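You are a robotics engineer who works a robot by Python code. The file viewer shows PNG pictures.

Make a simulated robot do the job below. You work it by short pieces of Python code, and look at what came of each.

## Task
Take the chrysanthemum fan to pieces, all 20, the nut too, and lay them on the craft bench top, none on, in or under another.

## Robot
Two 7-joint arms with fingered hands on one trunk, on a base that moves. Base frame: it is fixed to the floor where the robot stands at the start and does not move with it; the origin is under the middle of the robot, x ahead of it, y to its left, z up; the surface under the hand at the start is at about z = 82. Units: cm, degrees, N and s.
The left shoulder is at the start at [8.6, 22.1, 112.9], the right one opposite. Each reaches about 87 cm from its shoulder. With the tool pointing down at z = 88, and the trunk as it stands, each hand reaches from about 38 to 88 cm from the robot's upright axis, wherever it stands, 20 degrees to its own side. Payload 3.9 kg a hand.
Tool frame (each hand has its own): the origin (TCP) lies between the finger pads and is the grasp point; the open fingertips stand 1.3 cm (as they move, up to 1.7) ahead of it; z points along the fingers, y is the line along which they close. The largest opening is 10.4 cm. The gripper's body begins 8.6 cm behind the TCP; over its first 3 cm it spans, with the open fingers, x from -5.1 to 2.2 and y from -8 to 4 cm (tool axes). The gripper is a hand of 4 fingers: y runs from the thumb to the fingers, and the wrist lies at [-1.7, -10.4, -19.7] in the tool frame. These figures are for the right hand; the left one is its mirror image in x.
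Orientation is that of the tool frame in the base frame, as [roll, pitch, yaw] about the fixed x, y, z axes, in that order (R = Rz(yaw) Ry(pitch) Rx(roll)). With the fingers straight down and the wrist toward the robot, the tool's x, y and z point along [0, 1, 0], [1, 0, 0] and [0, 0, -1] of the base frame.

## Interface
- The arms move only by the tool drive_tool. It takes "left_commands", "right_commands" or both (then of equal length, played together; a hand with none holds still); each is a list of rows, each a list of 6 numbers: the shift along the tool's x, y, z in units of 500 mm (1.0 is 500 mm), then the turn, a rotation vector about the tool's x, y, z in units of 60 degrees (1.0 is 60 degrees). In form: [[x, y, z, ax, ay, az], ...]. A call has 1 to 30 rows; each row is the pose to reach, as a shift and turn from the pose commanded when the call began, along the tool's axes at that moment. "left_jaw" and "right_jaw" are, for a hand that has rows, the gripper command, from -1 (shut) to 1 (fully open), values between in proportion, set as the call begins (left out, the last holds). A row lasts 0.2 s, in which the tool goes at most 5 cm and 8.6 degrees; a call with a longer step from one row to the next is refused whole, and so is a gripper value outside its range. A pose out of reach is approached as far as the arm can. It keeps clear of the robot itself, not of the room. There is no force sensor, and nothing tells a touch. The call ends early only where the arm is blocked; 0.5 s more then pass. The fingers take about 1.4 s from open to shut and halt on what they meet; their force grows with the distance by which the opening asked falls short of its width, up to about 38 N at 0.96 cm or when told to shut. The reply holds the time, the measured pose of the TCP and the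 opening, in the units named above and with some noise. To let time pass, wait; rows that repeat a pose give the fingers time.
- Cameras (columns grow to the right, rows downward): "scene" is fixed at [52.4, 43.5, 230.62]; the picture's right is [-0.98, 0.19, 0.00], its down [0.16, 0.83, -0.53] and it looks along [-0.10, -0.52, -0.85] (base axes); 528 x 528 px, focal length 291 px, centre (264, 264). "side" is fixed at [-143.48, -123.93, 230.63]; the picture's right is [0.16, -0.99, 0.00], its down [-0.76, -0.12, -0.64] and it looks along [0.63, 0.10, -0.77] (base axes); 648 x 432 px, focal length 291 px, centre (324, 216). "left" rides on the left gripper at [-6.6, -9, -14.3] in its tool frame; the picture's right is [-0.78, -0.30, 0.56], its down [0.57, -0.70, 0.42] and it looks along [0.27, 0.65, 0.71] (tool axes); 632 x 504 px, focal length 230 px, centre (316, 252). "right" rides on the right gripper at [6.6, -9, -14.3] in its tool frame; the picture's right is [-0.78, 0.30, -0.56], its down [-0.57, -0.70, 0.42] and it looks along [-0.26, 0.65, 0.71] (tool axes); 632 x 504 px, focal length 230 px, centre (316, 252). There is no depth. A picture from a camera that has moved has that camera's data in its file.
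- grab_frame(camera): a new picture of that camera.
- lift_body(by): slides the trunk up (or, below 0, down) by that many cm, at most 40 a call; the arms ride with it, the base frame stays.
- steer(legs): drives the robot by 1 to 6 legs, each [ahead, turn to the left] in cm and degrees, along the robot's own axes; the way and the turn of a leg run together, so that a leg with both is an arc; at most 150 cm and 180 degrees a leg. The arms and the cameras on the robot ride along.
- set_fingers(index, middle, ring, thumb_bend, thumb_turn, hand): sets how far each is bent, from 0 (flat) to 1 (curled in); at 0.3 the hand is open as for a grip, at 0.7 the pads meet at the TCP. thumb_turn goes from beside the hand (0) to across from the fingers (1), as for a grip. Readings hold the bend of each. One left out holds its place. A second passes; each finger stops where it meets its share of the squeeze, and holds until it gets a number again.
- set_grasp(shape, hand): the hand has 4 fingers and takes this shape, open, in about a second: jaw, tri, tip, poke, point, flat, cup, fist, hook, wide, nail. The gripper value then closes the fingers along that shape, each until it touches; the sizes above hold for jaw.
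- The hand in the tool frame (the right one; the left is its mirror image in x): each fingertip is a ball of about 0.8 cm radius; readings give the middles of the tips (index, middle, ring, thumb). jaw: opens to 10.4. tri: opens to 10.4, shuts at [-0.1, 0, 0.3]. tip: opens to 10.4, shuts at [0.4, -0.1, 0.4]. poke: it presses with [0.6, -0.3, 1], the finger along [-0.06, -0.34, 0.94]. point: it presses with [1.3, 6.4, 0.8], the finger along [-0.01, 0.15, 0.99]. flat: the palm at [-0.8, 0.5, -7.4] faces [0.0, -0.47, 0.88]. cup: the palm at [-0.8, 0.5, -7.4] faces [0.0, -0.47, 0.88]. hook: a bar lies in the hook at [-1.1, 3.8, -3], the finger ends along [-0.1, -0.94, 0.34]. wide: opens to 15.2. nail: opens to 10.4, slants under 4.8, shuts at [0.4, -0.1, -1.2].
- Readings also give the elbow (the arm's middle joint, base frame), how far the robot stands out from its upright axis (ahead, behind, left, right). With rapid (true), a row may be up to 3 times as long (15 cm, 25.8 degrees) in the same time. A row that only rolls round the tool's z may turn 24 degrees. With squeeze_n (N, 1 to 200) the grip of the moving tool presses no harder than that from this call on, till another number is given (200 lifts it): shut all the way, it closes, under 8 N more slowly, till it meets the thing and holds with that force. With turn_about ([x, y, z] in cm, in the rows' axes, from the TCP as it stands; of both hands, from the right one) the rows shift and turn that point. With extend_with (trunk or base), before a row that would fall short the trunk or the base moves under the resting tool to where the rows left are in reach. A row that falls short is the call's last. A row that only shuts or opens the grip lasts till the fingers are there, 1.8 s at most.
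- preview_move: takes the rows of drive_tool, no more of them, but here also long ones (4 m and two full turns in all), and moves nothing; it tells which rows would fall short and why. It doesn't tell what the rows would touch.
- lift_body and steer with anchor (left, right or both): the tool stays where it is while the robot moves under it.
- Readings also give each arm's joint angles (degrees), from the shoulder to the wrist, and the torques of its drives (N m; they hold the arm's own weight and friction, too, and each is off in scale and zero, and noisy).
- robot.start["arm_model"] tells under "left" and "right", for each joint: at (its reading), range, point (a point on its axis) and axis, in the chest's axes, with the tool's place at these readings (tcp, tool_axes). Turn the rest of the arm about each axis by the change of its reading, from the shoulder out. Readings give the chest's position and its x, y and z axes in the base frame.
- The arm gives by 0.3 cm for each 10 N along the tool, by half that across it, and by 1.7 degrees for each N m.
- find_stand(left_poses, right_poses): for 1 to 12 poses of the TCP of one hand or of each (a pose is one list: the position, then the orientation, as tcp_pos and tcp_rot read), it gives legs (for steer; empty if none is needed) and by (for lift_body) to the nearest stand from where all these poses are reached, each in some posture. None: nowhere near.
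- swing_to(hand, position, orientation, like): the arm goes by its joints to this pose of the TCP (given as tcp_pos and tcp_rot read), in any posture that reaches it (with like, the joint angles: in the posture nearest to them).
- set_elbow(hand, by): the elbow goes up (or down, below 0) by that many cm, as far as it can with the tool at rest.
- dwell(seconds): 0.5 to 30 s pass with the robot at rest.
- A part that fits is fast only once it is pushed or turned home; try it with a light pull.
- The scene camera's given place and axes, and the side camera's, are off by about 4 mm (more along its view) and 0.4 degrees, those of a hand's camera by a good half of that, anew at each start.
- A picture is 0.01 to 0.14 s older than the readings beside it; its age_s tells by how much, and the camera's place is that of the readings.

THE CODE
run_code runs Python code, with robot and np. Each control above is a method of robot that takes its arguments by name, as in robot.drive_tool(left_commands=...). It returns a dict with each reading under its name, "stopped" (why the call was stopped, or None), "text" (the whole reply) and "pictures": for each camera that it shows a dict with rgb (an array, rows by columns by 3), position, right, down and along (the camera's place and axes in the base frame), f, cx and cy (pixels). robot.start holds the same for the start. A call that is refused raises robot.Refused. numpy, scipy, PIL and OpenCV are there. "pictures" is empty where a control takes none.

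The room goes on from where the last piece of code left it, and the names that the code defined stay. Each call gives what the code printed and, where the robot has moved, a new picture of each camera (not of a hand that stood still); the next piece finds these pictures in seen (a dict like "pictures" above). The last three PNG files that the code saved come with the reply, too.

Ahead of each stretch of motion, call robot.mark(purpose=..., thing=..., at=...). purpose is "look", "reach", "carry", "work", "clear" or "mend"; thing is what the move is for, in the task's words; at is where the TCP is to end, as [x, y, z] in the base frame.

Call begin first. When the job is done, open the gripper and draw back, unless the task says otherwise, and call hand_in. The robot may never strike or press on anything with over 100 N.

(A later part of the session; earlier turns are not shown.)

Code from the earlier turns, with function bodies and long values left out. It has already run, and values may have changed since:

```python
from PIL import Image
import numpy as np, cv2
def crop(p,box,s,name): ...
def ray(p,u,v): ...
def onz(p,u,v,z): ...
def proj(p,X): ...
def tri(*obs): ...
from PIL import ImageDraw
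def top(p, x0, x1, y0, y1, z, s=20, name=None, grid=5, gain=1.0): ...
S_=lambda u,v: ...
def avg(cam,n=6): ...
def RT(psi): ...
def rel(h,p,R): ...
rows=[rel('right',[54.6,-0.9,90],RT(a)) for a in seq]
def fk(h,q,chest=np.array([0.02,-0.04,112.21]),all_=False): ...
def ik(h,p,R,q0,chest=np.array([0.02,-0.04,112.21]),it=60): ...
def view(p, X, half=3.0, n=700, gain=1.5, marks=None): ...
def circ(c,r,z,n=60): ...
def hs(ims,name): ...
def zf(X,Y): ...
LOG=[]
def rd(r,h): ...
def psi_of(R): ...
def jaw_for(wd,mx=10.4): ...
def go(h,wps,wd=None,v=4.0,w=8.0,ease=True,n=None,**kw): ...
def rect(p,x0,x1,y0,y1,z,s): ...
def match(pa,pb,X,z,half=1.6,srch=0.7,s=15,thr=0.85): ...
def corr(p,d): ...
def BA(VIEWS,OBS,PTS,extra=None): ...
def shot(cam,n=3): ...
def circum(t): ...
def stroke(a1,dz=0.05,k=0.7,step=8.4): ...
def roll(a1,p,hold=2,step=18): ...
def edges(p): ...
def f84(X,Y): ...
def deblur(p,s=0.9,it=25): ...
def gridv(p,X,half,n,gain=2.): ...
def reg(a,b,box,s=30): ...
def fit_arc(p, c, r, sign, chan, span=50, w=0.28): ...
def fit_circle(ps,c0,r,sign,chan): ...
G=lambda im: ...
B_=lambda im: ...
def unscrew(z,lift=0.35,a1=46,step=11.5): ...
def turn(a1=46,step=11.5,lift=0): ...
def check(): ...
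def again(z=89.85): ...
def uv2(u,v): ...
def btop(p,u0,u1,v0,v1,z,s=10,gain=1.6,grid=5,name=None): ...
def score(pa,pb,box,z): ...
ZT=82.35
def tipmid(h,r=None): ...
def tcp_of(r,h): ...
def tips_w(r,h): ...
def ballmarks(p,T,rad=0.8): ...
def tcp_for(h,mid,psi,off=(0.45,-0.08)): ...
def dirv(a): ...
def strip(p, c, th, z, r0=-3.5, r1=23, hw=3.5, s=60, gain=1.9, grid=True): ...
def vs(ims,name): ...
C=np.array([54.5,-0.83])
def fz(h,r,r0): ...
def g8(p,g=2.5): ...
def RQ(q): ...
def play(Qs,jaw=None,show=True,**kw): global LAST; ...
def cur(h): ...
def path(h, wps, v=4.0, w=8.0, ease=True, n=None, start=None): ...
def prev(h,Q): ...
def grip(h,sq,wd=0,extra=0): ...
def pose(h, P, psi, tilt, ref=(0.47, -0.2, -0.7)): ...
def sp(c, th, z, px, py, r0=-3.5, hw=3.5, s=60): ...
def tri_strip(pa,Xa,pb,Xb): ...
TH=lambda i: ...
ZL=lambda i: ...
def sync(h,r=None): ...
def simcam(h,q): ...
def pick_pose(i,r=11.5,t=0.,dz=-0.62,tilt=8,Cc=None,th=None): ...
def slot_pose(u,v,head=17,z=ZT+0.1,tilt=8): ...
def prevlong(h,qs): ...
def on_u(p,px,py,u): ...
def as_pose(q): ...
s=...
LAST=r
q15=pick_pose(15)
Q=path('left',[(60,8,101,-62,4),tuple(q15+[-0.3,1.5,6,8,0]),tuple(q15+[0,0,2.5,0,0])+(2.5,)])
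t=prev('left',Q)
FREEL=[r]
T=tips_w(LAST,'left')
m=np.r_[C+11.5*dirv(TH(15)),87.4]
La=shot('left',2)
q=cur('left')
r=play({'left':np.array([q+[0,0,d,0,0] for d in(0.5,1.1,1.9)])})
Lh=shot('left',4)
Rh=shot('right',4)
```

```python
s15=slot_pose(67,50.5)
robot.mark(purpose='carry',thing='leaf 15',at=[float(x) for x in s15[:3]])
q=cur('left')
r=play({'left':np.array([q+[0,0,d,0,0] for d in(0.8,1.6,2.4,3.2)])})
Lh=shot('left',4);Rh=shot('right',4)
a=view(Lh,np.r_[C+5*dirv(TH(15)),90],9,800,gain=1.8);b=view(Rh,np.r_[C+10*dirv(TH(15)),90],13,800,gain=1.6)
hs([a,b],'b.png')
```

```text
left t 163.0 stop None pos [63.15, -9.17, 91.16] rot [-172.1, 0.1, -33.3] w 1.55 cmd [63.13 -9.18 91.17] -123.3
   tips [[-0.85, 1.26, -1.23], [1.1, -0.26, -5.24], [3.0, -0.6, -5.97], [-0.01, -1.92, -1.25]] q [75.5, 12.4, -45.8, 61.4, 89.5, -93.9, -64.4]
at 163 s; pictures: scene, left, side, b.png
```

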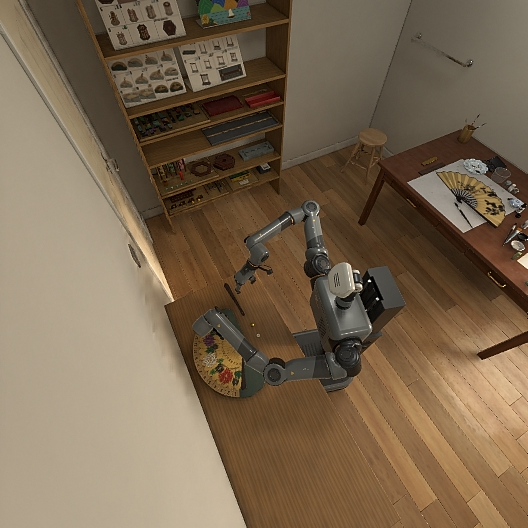

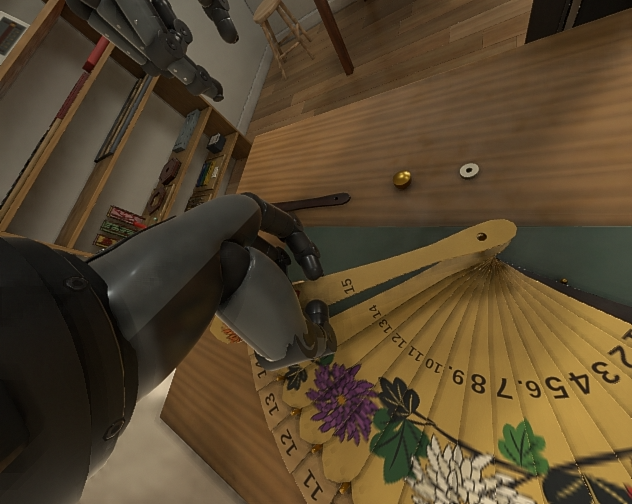

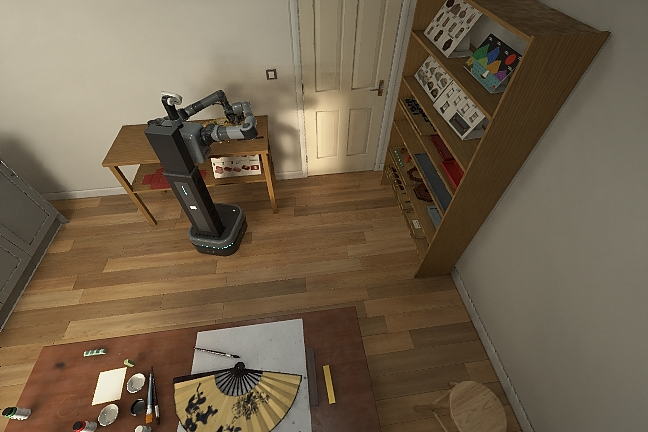

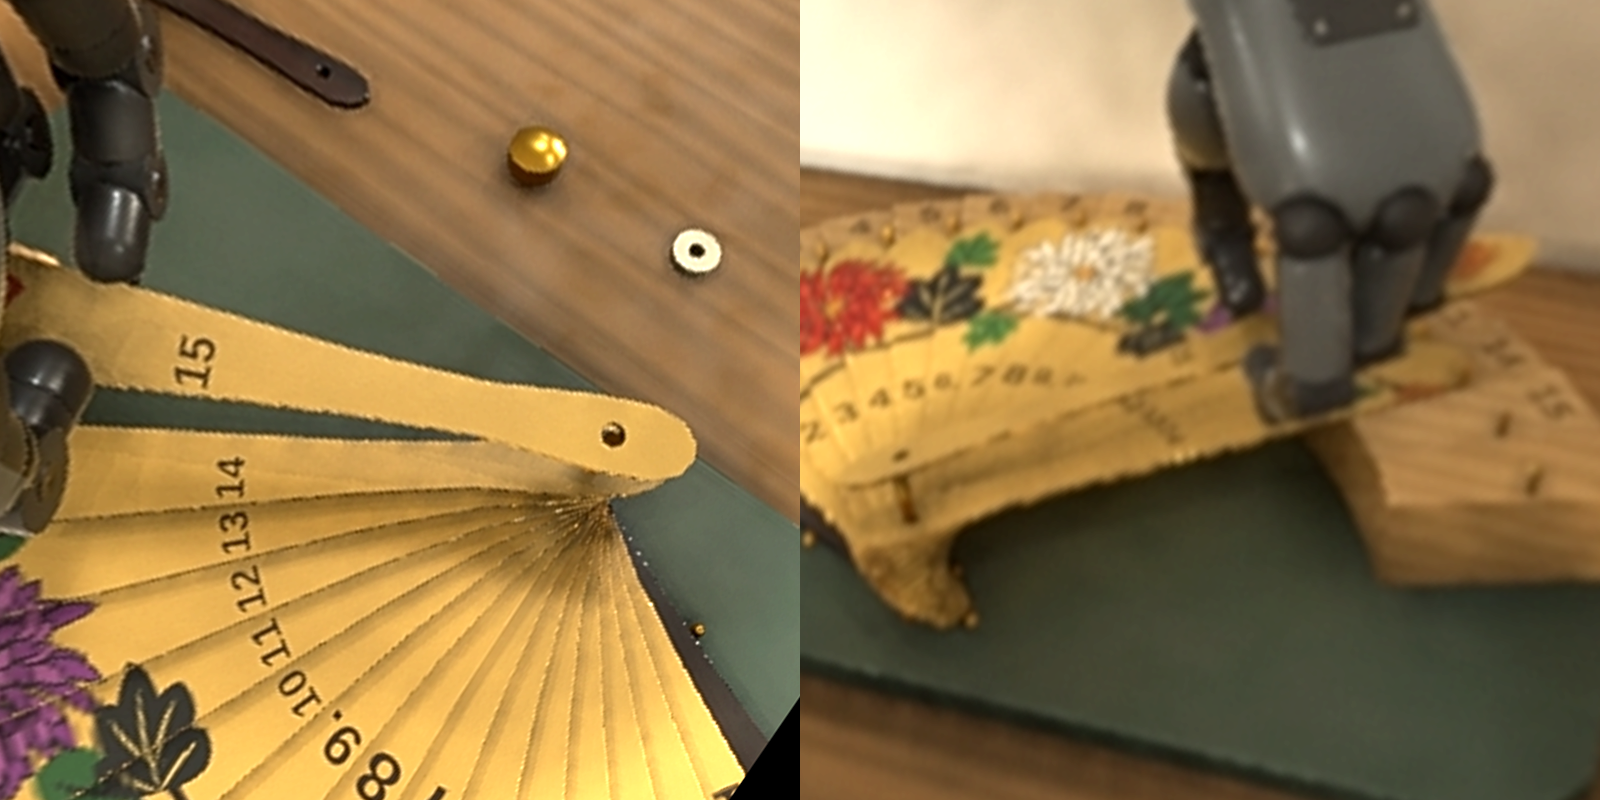

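```python
print('hole',tri((a,613,433),(b,101,456)))
print('15',tri((a,197,362),(b,381,357)))
print('post base',tri((a,590,485),(b,110,520)))
hs([view(Lh,np.r_[C,89.3],2.5,700,gain=1.9),view(deblur(Rh,0.8,10),np.r_[C,89.],3.5,700,gain=1.6)],'a.png')
print(tips_w(LAST,'left').round(2))
```

```text
hole (array([54.79, -0.96, 89.85]), [0.12, 0.12])
15 (array([61.47, -7.03, 91.65]), [0.13, 0.13])
post base (array([54.92, -0.51, 86.64]), [0.13, 0.13])
[[ 61.66  -9.89  92.21]
 [ 63.82 -10.17  96.38]
 [ 65.54 -11.01  97.15]
 [ 64.09  -7.72  92.66]]
at 163 s; pictures: a.png
```

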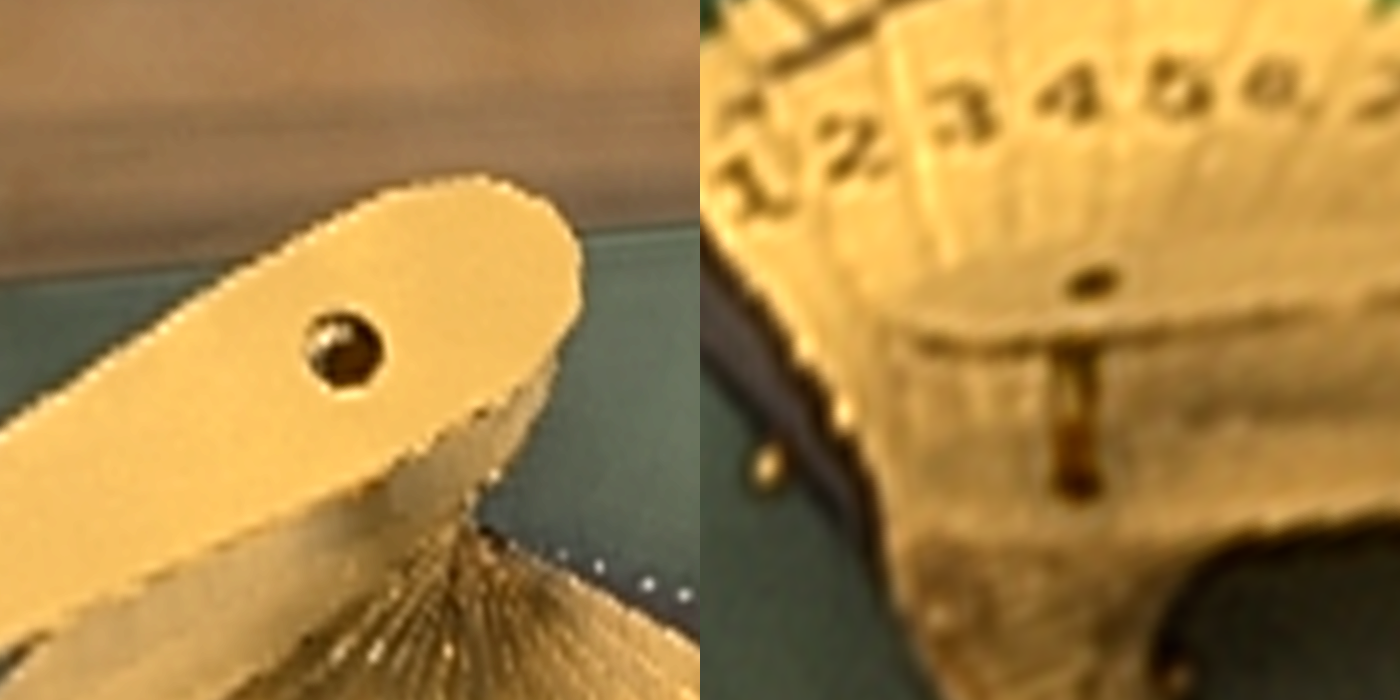

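```python
def carry_path(s,start=None,zc=None):
    q=cur('left') if start is None else np.array(start)
    d=s[:2]-q[:2];L=np.linalg.norm(d);e=d/L
    zc=zc or max(q[2]+1.2,92.0)
    def at(f,z,fp=None,v=4.6):
        fp=f if fp is None else fp
        return (q[0]+d[0]*f,q[1]+d[1]*f,z,q[3]+(s[3]-q[3])*fp,q[4]+(s[4]-q[4])*fp,v)
    w=[at(1.5/L,zc,0.0,1.6),at(min(0.45,22/L),zc+0.3),at(1-2.0/L,s[2]+5.0,1.0),at(1,s[2]+2.2,1,2.0),at(1,s[2],1,1.0)]
    return path('left',w,w=7.5,start=q)
s15=slot_pose(67,50.5,z=82.55,tilt=3)
Q=carry_path(s15);print(len(Q));print(Q.round(1)[[0,1,2,3,4,-6,-5,-4,-3,-2,-1]])
t=prev('left',Q);print(t);assert 'short' not in t
r=play({'left':Q});print(r['left_joint torques'])
Lh=shot('left',3)
hs([view(Lh,np.r_[uv2(67,50.5),82.4],4,700,gain=2.0),btop(Lh,50,80,38,62,82.4,23)],'a.png')
```

```text
25
[[  63.1   -8.8   91.7 -123.3    8. ]
 [  62.8   -7.5   92.4 -123.3    8. ]
 [  62.3   -4.8   92.5 -121.7    7.9]
 [  61.6   -0.8   92.6 -118.4    7.6]
 [  60.7    3.8   92.6 -114.     7.2]
 [  49.4   64.9   86.1  -63.     3. ]
 [  49.1   66.3   84.7  -63.     3. ]
 [  49.    67.    83.2  -63.     3. ]
 [  49.    67.    82.2  -63.     3. ]
 [  49.    67.    81.3  -63.     3. ]
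 [  49.    67.    81.   -63.     3. ]]
every row is in reach
left fingertips at the last pose, as now bent (base frame): [[48.8, 65.4, 82.1], [49.9, 67.5, 86.2], [51.5, 68.5, 87.0], [48.1, 68.6, 82.4]]
left t 168.5 stop None pos [48.84, 67.01, 81.57] rot [-176.9, 0.0, 27.1] w 1.48 cmd [49. 67. 81.] -63.0
   tips [[-0.78, 1.04, -1.27], [1.1, -0.26, -5.24], [3.0, -0.6, -5.97], [-0.05, -1.64, -1.46]] q [34.4, 69.6, -8.3, 30.9, 94.1, -98.2, -102.0]
[7.82, 12.89, 2.05, 1.56, -0.33, 0.27, -0.2]
at 168 s; pictures: scene, left, side, a.png
```

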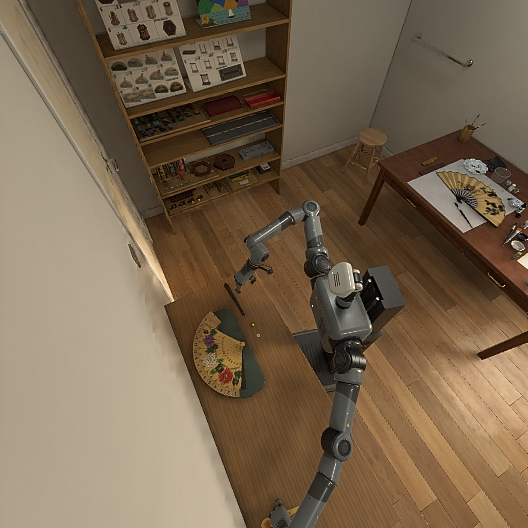

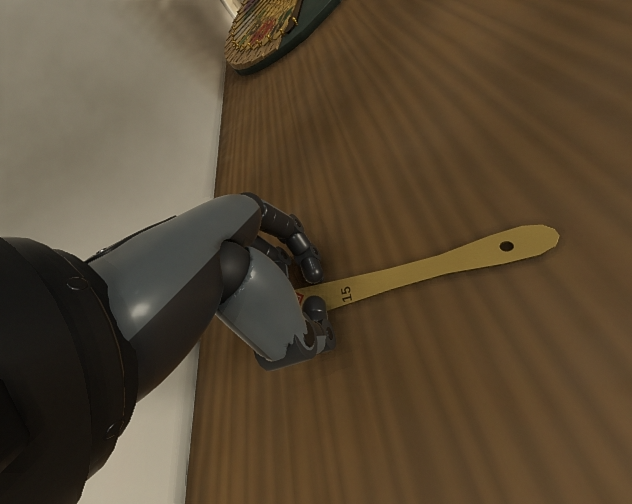

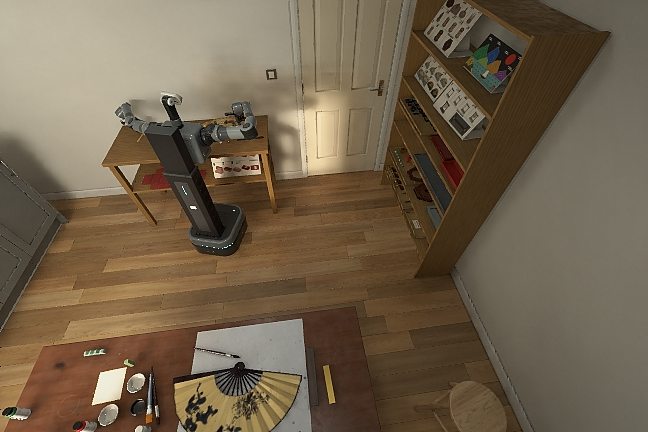

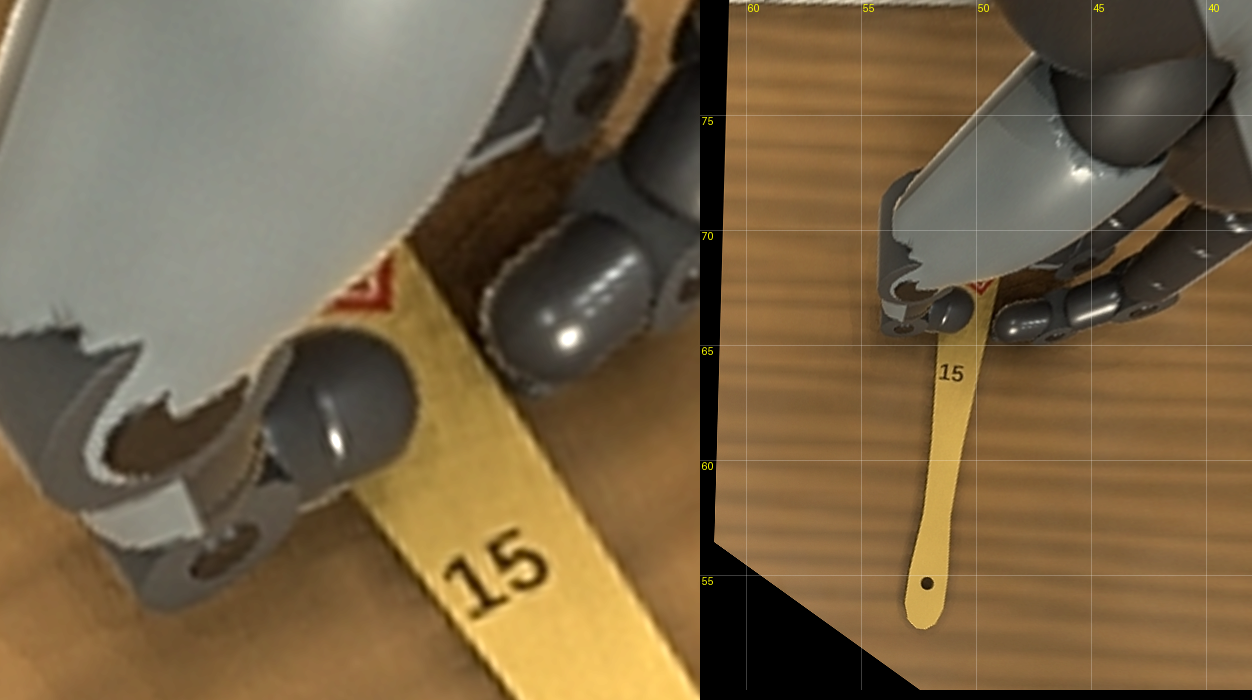

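```python
import inspect
print(cur('left'),cur('right'))
print(LAST.keys())
print(slot_pose(67,50.5), pick_pose(14))
```

```text
[ 49.  67.  81. -63.   3.] [ 4.80405674e+01 -2.51205101e+01  9.99113303e+01  2.18000000e+01
  1.40453810e-14]
dict_keys(['stopped', 'text', 'clock', 'left_tcp_pos', 'left_tcp_rot', 'left_gripper_width', 'left_shape', 'left_bend', 'left_fingertips', 'left_joint angles', 'left_joint torques', 'left_elbow', 'right_tcp_pos', 'right_tcp_rot', 'right_gripper_width', 'right_shape', 'right_bend', 'right_fingertips', 'right_joint angles', 'right_joint torques', 'right_elbow', "left joints allow a turn about the tool's z of", 'trunk travel left (down, up)', 'robot x, y, heading', 'stands out', 'chest position', 'chest axes', 'pictures'])
[ 49  67  81 -63   8] [  64.26535533   -7.81654183   85.82610177 -114.8           8.        ]
at 168 s; pictures: none, as the robot has not moved
```

```python
def pose(h,P,psi,tilt,ref=(0.47,-0.2,-0.7)):
    o=np.array([ref[0]*(1 if h=='right' else -1),ref[1],ref[2]]);q=np.array([0,0,0,psi,tilt],float)
    q[:3]=np.array(P,float)-RQ(q).apply(o);return q
print(slot_pose(67,50.5).round(2), slot_pose(67,50.5,tilt=3).round(2))
print(LAST['left_tcp_pos'],LAST['left_gripper_width'],LAST['left_fingertips'],LAST['left_bend'])
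print(tips_w(LAST,'left').round(2))
p=shot('left',3)
X=tips_w(LAST,'left')[[0,3]].mean(0)
a=view(p,X,3.0,600,gain=1.3);b=view(p,X,14.0,600,gain=1.3)
hs([a['rgb'],b['rgb']],'a.png')
```

```text
[ 49.84  67.87  81.71 -63.     8.  ] [ 49.87  67.82  81.73 -63.     3.  ]
[48.84, 67.01, 81.57] 1.48 [[-0.78, 1.04, -1.27], [1.1, -0.26, -5.24], [3.0, -0.6, -5.97], [-0.05, -1.64, -1.46]] [0.75, 0.97, 0.99, 0.5, 1.0]
[[48.65 65.67 82.78]
 [49.83 67.49 86.82]
 [51.38 68.62 87.56]
 [48.09 68.37 83.12]]
at 168 s; pictures: a.png
```

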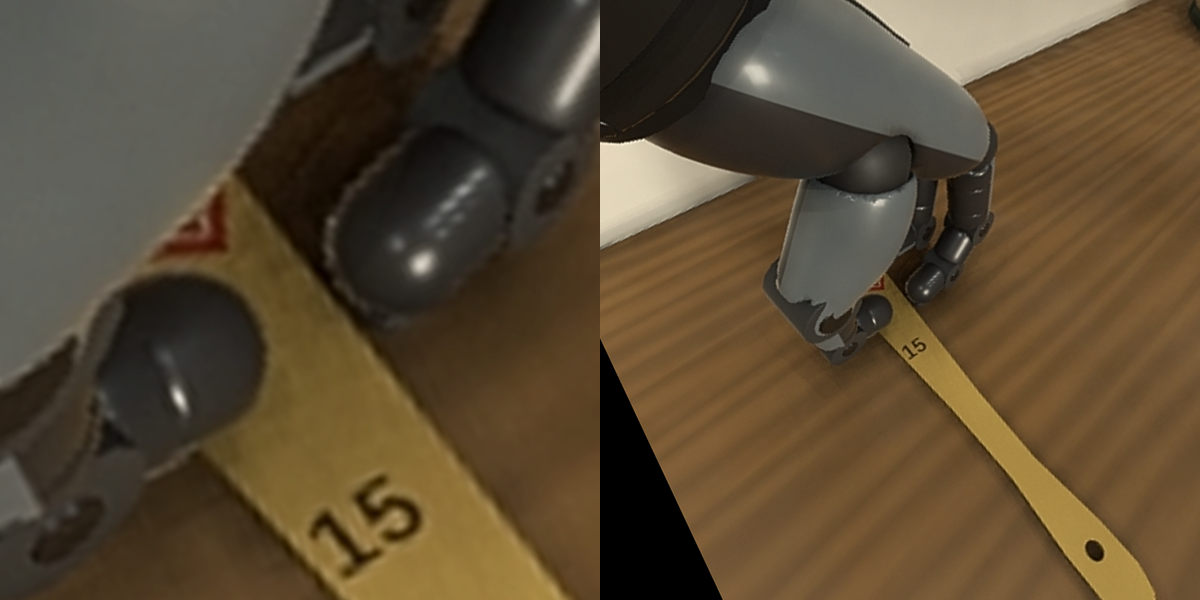

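```python
q=cur('left')
robot.mark(purpose='clear',thing='leaf 15',at=[q[0],q[1],84.3])
def Z(q,z,**k):
    q=np.array(q,float).copy();q[2]=z;return q
r=play({'left':np.array([Z(q,81.7),Z(q,81.9),Z(q,82.0),Z(q,82.1),Z(q,82.8),Z(q,84.3)])},{'left':jaw_for(3.2)},squeeze_n=3)
p=shot('left',3)
X=tips_w(LAST,'left')[[0,3]].mean(0)
a=view(p,X,4.0,600,gain=1.3);b=view(p,X,14.0,600,gain=1.3)
hs([a['rgb'],b['rgb']],'a.png')
```

```text
left t 170.2 stop None pos [48.85, 66.84, 84.27] rot [-177.0, 0.1, 27.0] w 3.27 cmd [49.  67.  84.3] -63.0
   tips [[-0.97, 2.27, -1.24], [1.13, -0.27, -4.65], [3.01, -0.79, -5.34], [-0.05, -2.51, -1.31]] q [30.3, 72.6, -5.4, 38.3, 96.7, -99.8, -97.1]
at 170 s; pictures: scene, left, side, a.png
```

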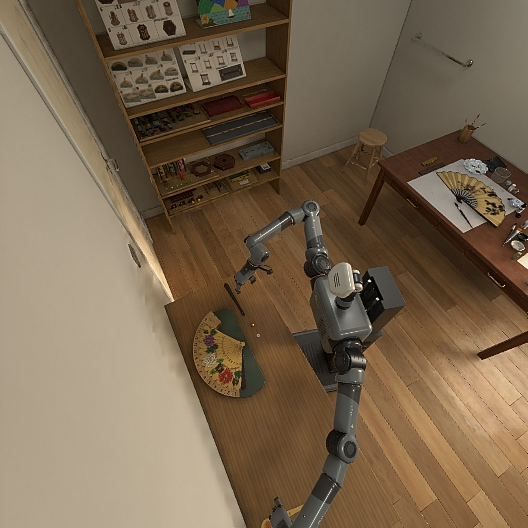

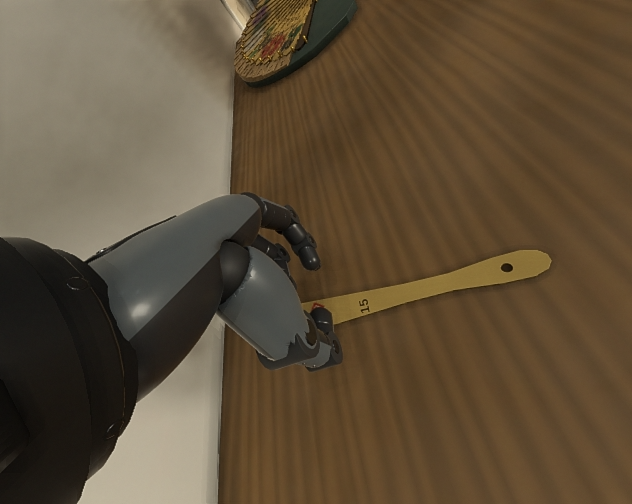

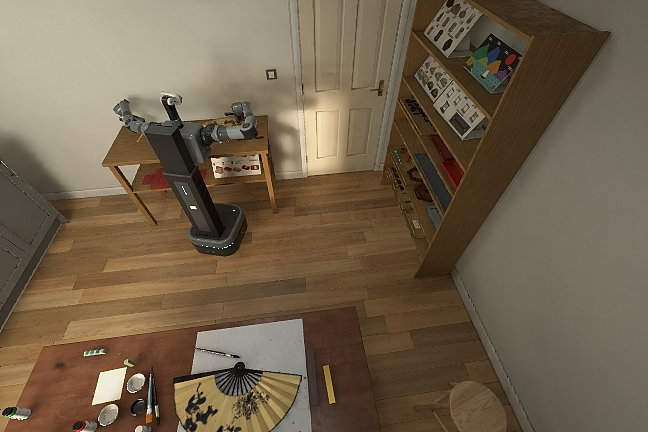

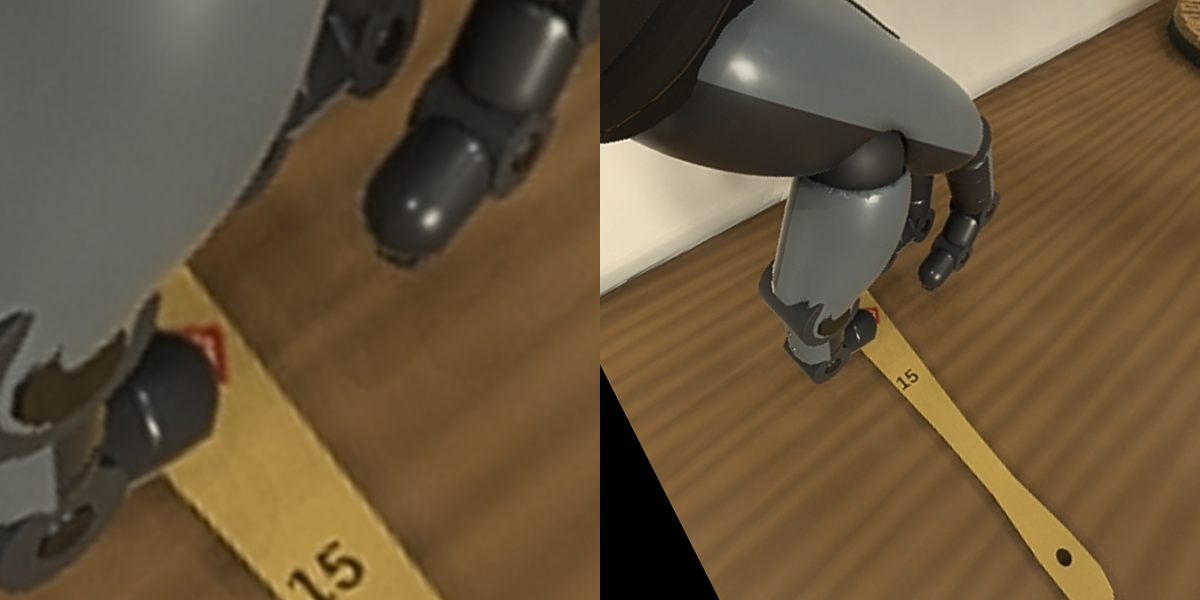

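```python
print(LAST['right_fingertips'],LAST['right_gripper_width'],LAST['right_bend'],LAST['left_bend'])
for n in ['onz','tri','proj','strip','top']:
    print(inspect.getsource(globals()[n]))
for z in (82.6,85.2):
    print(z,onz(p,(507,267.5),z))
rows=[]
for r in LOG:
    for h in('left','right'):
        if r[h+'_shape']=='nail' or 'nail' in str(r[h+'_shape']):
            t=np.array(r[h+'_fingertips']);rows.append((h[0],r[h+'_gripper_width'],*t[0],*t[3],*r[h+'_bend']))
s=set()
for x in sorted(rows,key=lambda x:x[1]):
    k=(x[0],round(x[1],1))
    if k in s: continue
    s.add(k);print(x)
```

```text
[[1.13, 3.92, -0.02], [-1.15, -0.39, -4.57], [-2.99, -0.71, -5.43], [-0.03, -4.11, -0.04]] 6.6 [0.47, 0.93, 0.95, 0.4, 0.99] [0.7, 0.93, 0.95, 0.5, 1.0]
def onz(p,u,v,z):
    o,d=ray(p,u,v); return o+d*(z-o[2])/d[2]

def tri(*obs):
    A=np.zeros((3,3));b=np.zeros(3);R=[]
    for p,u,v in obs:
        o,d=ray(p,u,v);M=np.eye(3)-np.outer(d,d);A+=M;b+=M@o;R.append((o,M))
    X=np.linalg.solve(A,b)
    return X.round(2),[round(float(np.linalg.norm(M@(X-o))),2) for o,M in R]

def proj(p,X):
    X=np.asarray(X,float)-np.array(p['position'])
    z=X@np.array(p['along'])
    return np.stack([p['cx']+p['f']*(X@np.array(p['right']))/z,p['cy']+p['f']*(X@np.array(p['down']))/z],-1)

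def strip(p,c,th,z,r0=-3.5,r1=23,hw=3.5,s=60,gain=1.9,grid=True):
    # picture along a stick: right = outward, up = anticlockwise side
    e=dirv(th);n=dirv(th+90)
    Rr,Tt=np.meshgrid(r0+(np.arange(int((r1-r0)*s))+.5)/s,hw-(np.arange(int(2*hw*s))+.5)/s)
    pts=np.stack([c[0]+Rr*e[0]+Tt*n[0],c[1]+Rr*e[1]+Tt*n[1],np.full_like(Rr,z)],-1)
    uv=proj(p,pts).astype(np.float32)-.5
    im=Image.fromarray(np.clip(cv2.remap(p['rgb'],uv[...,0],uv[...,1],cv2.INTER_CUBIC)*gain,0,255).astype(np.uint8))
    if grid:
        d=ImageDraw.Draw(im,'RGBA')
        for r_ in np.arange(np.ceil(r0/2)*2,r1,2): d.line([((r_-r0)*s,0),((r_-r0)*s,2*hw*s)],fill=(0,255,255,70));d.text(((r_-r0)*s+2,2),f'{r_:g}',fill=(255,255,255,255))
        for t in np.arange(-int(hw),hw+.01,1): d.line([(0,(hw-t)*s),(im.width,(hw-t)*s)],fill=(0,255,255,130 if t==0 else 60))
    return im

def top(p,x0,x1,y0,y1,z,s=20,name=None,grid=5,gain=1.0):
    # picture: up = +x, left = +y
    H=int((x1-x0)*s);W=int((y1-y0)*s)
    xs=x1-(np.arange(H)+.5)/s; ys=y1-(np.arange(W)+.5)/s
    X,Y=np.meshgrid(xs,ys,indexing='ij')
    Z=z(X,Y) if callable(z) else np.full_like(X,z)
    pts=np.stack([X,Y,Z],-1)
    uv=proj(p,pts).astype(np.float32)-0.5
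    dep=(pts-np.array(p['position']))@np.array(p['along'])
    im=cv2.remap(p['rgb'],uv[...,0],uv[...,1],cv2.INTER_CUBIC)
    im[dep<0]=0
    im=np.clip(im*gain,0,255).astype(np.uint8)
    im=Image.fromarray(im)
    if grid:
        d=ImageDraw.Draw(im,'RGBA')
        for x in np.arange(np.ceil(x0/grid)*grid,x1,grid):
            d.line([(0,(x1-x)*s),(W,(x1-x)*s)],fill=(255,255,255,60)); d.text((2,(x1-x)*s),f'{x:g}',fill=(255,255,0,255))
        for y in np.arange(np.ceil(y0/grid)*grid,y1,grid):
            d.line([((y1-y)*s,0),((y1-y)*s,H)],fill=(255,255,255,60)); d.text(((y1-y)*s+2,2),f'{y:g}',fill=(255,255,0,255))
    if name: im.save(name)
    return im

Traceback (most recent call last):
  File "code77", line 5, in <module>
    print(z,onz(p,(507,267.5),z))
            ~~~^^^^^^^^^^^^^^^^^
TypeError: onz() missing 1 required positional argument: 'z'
at 170 s; pictures: none, as the robot has not moved
```

```python
for z in (82.6,85.2):
    X=onz(p,507,267.5,z);X2=onz(p,364,306,z);print(z,X.round(2),X2.round(2),np.linalg.norm(X-X2), 'tail',np.linalg.norm(onz(p,551.5,262,z)-X))
rows=[]
for r in LOG:
    for h in('left','right'):
        if 'nail' in str(r[h+'_shape']):
            t=np.array(r[h+'_fingertips']);rows.append((h[0],r[h+'_gripper_width'],t[0].tolist(),t[3].tolist(),r[h+'_bend']))
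s=set()
for x in sorted(rows,key=lambda x:x[1]):
    k=(x[0],round(x[1],1))
    if k in s: continue
    s.add(k);print(x)
print(tips_w(LAST,'left').round(2))
```

```text
82.6 [36.9  65.86 82.6 ] [45.91 67.57 82.6 ] 9.168898168282423 tail 1.9395803671111085
85.2 [37.27 66.74 85.2 ] [44.88 68.18 85.2 ] 7.737026956739694 tail 1.6366836352282061
('r', 0.0, [0.69, 0.43, -1.25], [-0.06, -1.02, -1.34], [0.76, 0.97, 0.99, 0.52, 1.0])
('r', 0.46, [0.74, 0.6, -1.3], [0.18, -1.23, -1.34], [0.76, 0.97, 0.98, 0.5, 1.0])
('r', 0.67, [0.78, 0.64, -1.32], [0.04, -1.26, -1.44], [0.76, 0.96, 0.98, 0.5, 1.0])
('r', 0.88, [0.79, 0.92, -1.16], [0.13, -1.6, -1.36], [0.75, 1.0, 1.0, 0.5, 1.0])
('r', 1.0, [0.75, 1.01, -1.2], [-0.04, -1.5, -1.24], [0.74, 0.93, 0.95, 0.5, 1.0])
('r', 1.34, [0.78, 1.08, -1.28], [0.13, -1.6, -1.36], [0.74, 0.93, 0.95, 0.5, 1.0])
('l', 1.48, [-0.78, 1.04, -1.27], [-0.05, -1.64, -1.46], [0.75, 0.97, 0.99, 0.5, 1.0])
('l', 1.55, [-0.85, 1.26, -1.23], [-0.01, -1.92, -1.25], [0.74, 0.97, 0.99, 0.5, 1.0])
('l', 1.67, [-0.85, 1.26, -1.23], [-0.01, -1.92, -1.25], [0.74, 0.97, 0.99, 0.5, 1.0])
('l', 1.79, [-0.81, 1.37, -1.29], [-0.07, -1.92, -1.42], [0.73, 0.95, 0.97, 0.5, 1.0])
('r', 2.46, [0.93, 1.92, -1.26], [0.09, -2.07, -1.29], [0.71, 0.93, 0.95, 0.5, 1.0])
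('r', 2.73, [0.91, 2.07, -1.24], [0.09, -2.18, -1.28], [0.71, 0.93, 0.95, 0.5, 1.0])
('r', 2.84, [0.88, 2.1, -1.16], [-0.04, -2.33, -1.33], [0.71, 0.93, 0.95, 0.5, 1.0])
('r', 2.88, [0.9, 2.04, -1.19], [0.0, -2.26, -1.27], [0.71, 0.93, 0.95, 0.5, 1.0])
('r', 3.03, [0.92, 2.23, -1.27], [0.02, -2.45, -1.26], [0.71, 0.93, 0.95, 0.5, 1.0])
('l', 3.03, [-0.88, 2.26, -1.2], [0.02, -2.29, -1.31], [0.71, 0.93, 0.95, 0.5, 1.0])
('r', 3.07, [0.96, 2.16, -1.1], [0.02, -2.31, -1.42], [0.71, 0.93, 0.95, 0.49, 1.0])
('l', 3.08, [-0.88, 2.26, -1.2], [-0.06, -2.34, -1.46], [0.71, 0.93, 0.95, 0.5, 1.0])
('l', 3.27, [-0.97, 2.27, -1.24], [-0.05, -2.51, -1.31], [0.7, 0.93, 0.95, 0.5, 1.0])
('r', 4.64, [1.04, 3.35, -1.16], [0.01, -3.09, -1.3], [0.58, 0.93, 0.95, 0.4, 1.0])
('r', 6.6, [1.13, 3.92, -0.02], [-0.03, -4.11, -0.04], [0.47, 0.93, 0.95, 0.4, 0.99])
('r', 6.75, [1.09, 3.99, 0.29], [-0.03, -4.11, -0.04], [0.46, 0.93, 0.95, 0.4, 0.99])
('l', 9.79, [-1.16, 5.83, 0.26], [0.0, -6.04, 0.1], [0.32, 0.93, 0.95, 0.3, 0.98])
[[49.05 64.32 85.39]
 [49.85 67.38 88.93]
 [51.31 68.66 89.64]
 [47.7  68.99 85.71]]
at 170 s; pictures: none, as the robot has not moved
```

```python
H=onz(p,507,267.5,82.6)
a=strip(p,H[:2],10.7,82.6,s=45,gain=1.3)
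pr=shot('right',4)
b=strip(pr,C,TH(14),ZL(14),s=45,gain=1.5)
ps=shot('scene',4)
c=strip(ps,H[:2],10.7,82.6,s=45,gain=1.5)
vs([np.array(a),np.array(b),np.array(c)],'a.png')
```

```text
Traceback (most recent call last):
  File "code79", line 7, in <module>
    vs([np.array(a),np.array(b),np.array(c)],'a.png')
    ~~^^^^^^^^^^^^^^^^^^^^^^^^^^^^^^^^^^^^^^^^^^^^^^^
  File "code47", line 16, in vs
    c=Image.new('RGB',(max(i.width for i in ims),sum(i.height for i in ims)));y=0
                       ~~~^^^^^^^^^^^^^^^^^^^^^^
  File "code47", line 16, in <genexpr>
    c=Image.new('RGB',(max(i.width for i in ims),sum(i.height for i in ims)));y=0
                           ^^^^^^^
AttributeError: 'numpy.ndarray' object has no attribute 'width'
at 170 s; pictures: none, as the robot has not moved
```

```python
vs([a,b,c],'a.png')
```

```text
at 170 s; pictures: a.png
```

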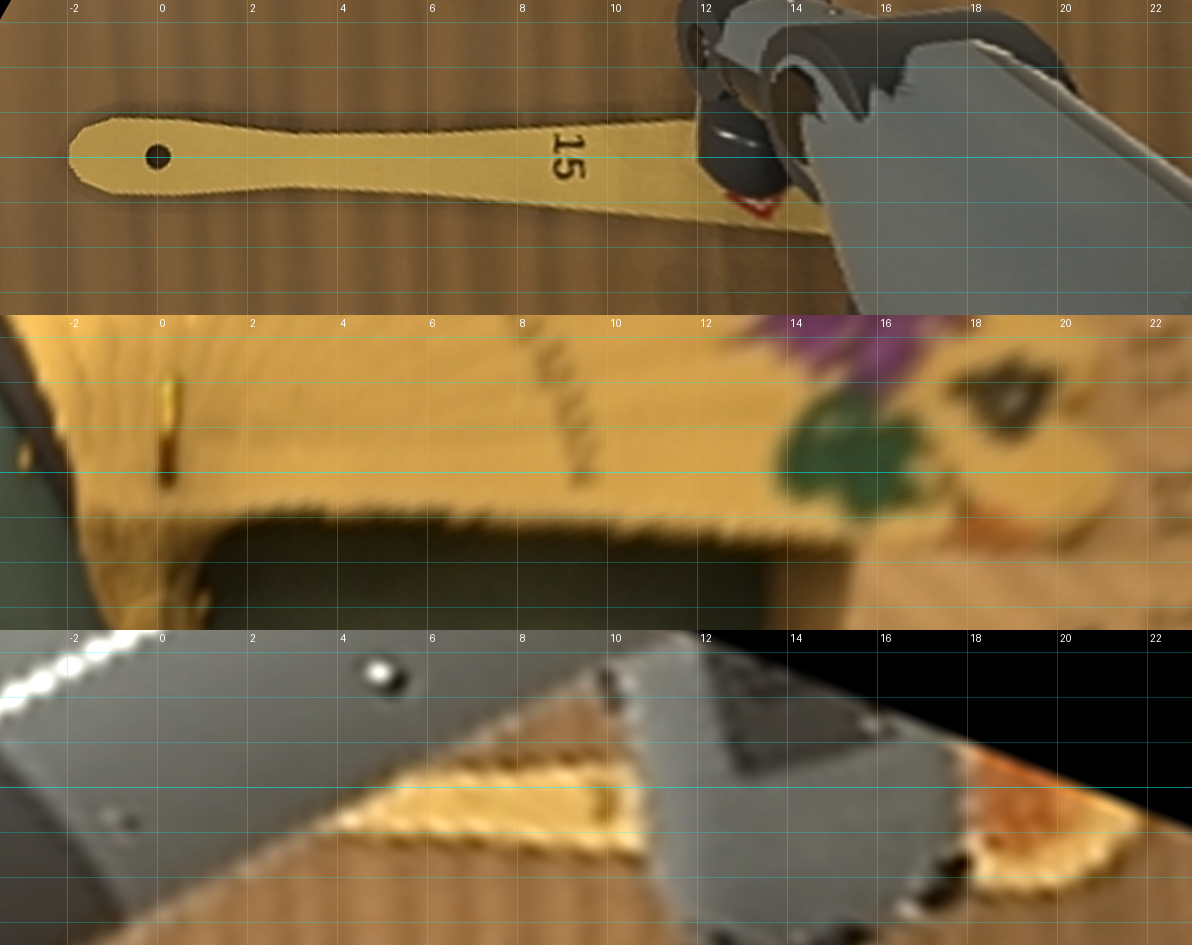

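```python
im=btop(ps,20,85,-60,76,ZT,s=8,gain=1.4)
im2=btop(pr,40,80,-45,15,85.5,s=18,gain=1.5)
vs([im,im2],'a.png')
def back_path(g,start=None,hov=2.5,zc=92.0):
    q=cur('left') if start is None else np.array(start,float)
    d=g[:2]-q[:2];L=np.linalg.norm(d)
    def at(f,z,fp=None,v=4.7):
        fp=f if fp is None else fp
        return (q[0]+d[0]*f,q[1]+d[1]*f,z,q[3]+(g[3]-q[3])*fp,q[4]+(g[4]-q[4])*fp,v)
    w=[at(min(0.4,16/L),zc-1.5),at(1-14/L,zc),at(1-2.0/L,g[2]+hov+1.2,1.0),at(1,g[2]+hov,1,2.0)]
    return path('left',w,w=7.5,start=q)
g=pick_pose(14,r=11.3);Q=back_path(g);print(len(Q));print(Q.round(1));print(prev('left',Q))
```

```text
20
[[  49.4   65.1   85.3  -64.3    3.1]
 [  50.2   61.2   87.3  -67.     3.4]
 [  51.    57.3   89.   -69.7    3.6]
 [  51.8   53.4   90.2  -72.4    3.9]
 [  52.6   49.4   90.6  -75.2    4.2]
 [  53.4   45.3   90.9  -78.     4.4]
 [  54.2   41.2   91.1  -80.8    4.7]
 [  55.1   37.    91.3  -83.6    5. ]
 [  55.9   32.8   91.5  -86.4    5.3]
 [  56.8   28.5   91.7  -89.3    5.5]
 [  57.6   24.3   91.8  -92.2    5.8]
 [  58.5   20.1   91.9  -95.1    6.1]
 [  59.3   15.8   91.9  -98.1    6.4]
 [  60.2   11.6   92.  -101.1    6.7]
 [  61.     7.5   92.  -104.2    7. ]
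 [  61.9    3.1   91.8 -107.8    7.3]
 [  62.9   -1.6   90.8 -112.1    7.7]
 [  63.6   -5.2   89.7 -114.7    8. ]
 [  64.    -7.2   88.8 -114.8    8. ]
 [  64.1   -7.7   88.3 -114.8    8. ]]
every row is in reach
left fingertips at the last pose, as now bent (base frame): [[62.2, -9.6, 89.2], [64.9, -8.5, 93.0], [66.8, -9.1, 93.8], [65.0, -5.6, 90.0]]
at 170 s; pictures: scene, side, a.png
```

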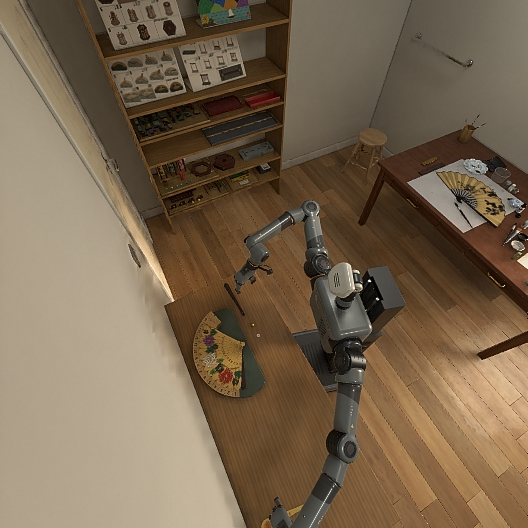

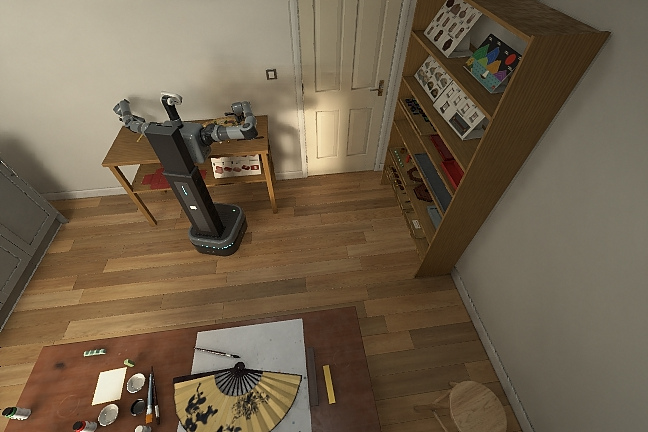

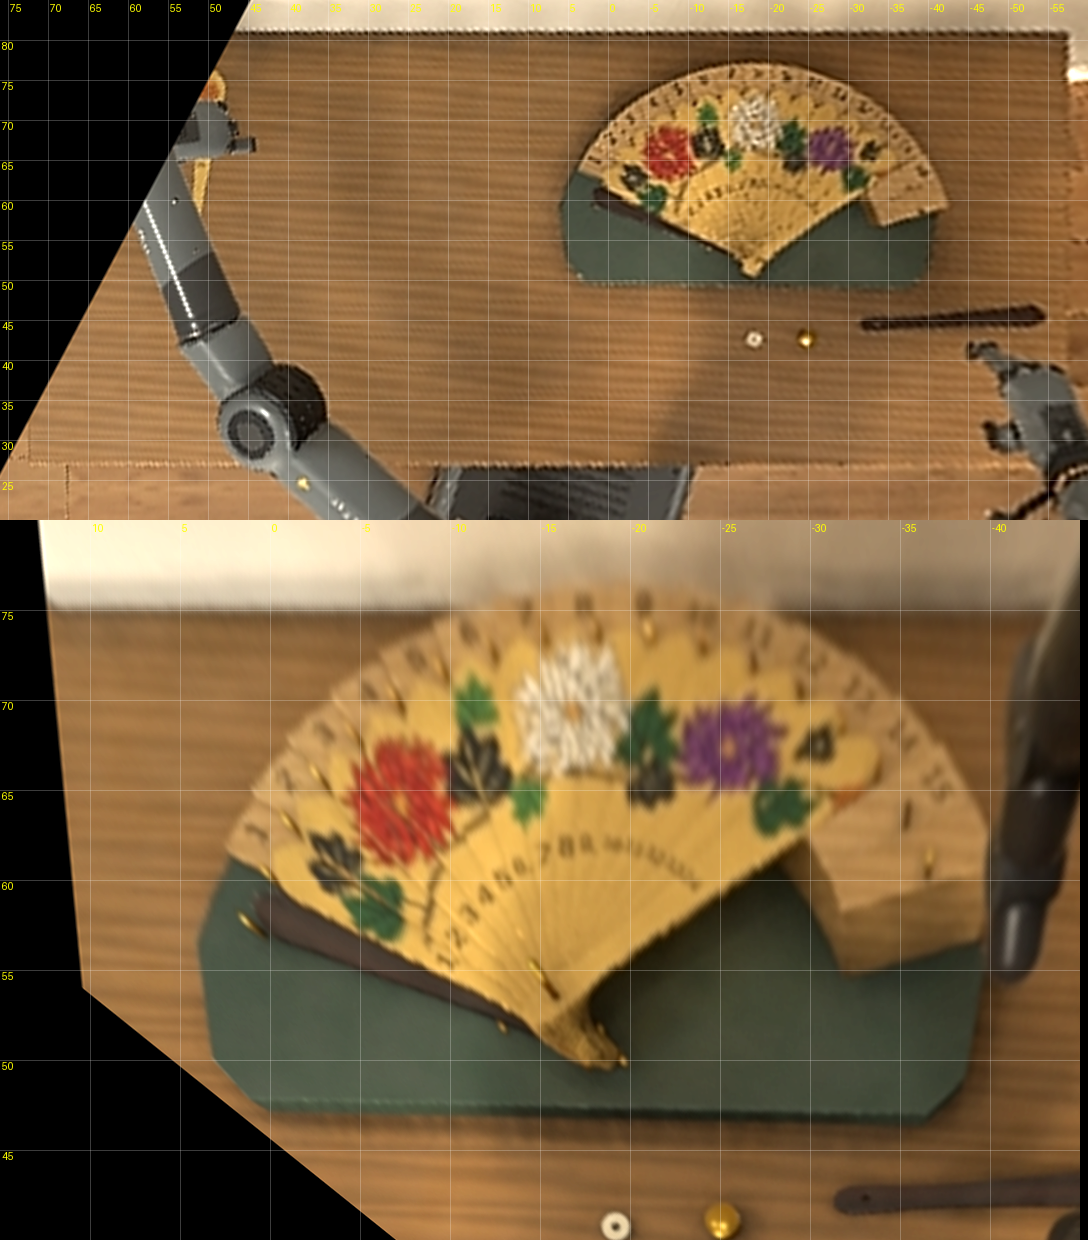

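```python
robot.mark(purpose='reach',thing='leaf 14',at=[float(x) for x in g[:3]])
r=play({'left':Q});FREE=[r]
def look_pick(i,name='a.png',th=None):
    th=TH(i) if th is None else th
    p=shot('left',3);T=tips_w(LAST,'left')
    a=strip(p,C,th,ZL(i),s=45,gain=1.3,hw=4.5)
    d=ImageDraw.Draw(a)
    for k in(0,3):
        rr=(T[k,:2]-C)@dirv(th);tt=(T[k,:2]-C)@dirv(th+90)
        d.ellipse([(rr+3.5)*45-5,(4.5-tt)*45-5,(rr+3.5)*45+5,(4.5-tt)*45+5],outline=(255,0,255));print('tip',k,round(rr,2),round(tt,2),T[k,2].round(2))
    X=T[[0,3]].mean(0)
    b=Image.fromarray(view(p,X,4.0,596,gain=1.3)['rgb']);c=Image.fromarray(view(p,np.r_[C,ZL(i)+1],4.0,596,gain=1.3)['rgb'])
    w=Image.new('RGB',(1192,596));w.paste(b,(0,0));w.paste(c,(596,0))
    vs([a,w],name);return p
p=look_pick(14)
```

```text
left t 174.5 stop None pos [63.92, -7.78, 88.27] rot [-171.9, 0.2, -24.8] w 3.27 cmd [64.1  -7.7  88.33] -114.8
   tips [[-0.97, 2.27, -1.24], [1.13, -0.27, -4.65], [3.01, -0.79, -5.34], [-0.05, -2.51, -1.31]] q [71.2, 15.2, -47.2, 64.9, 87.0, -88.7, -58.4]
tip 0 11.17 -2.88 89.18
tip 3 11.26 1.93 89.92
at 175 s; pictures: scene, left, side, a.png
```

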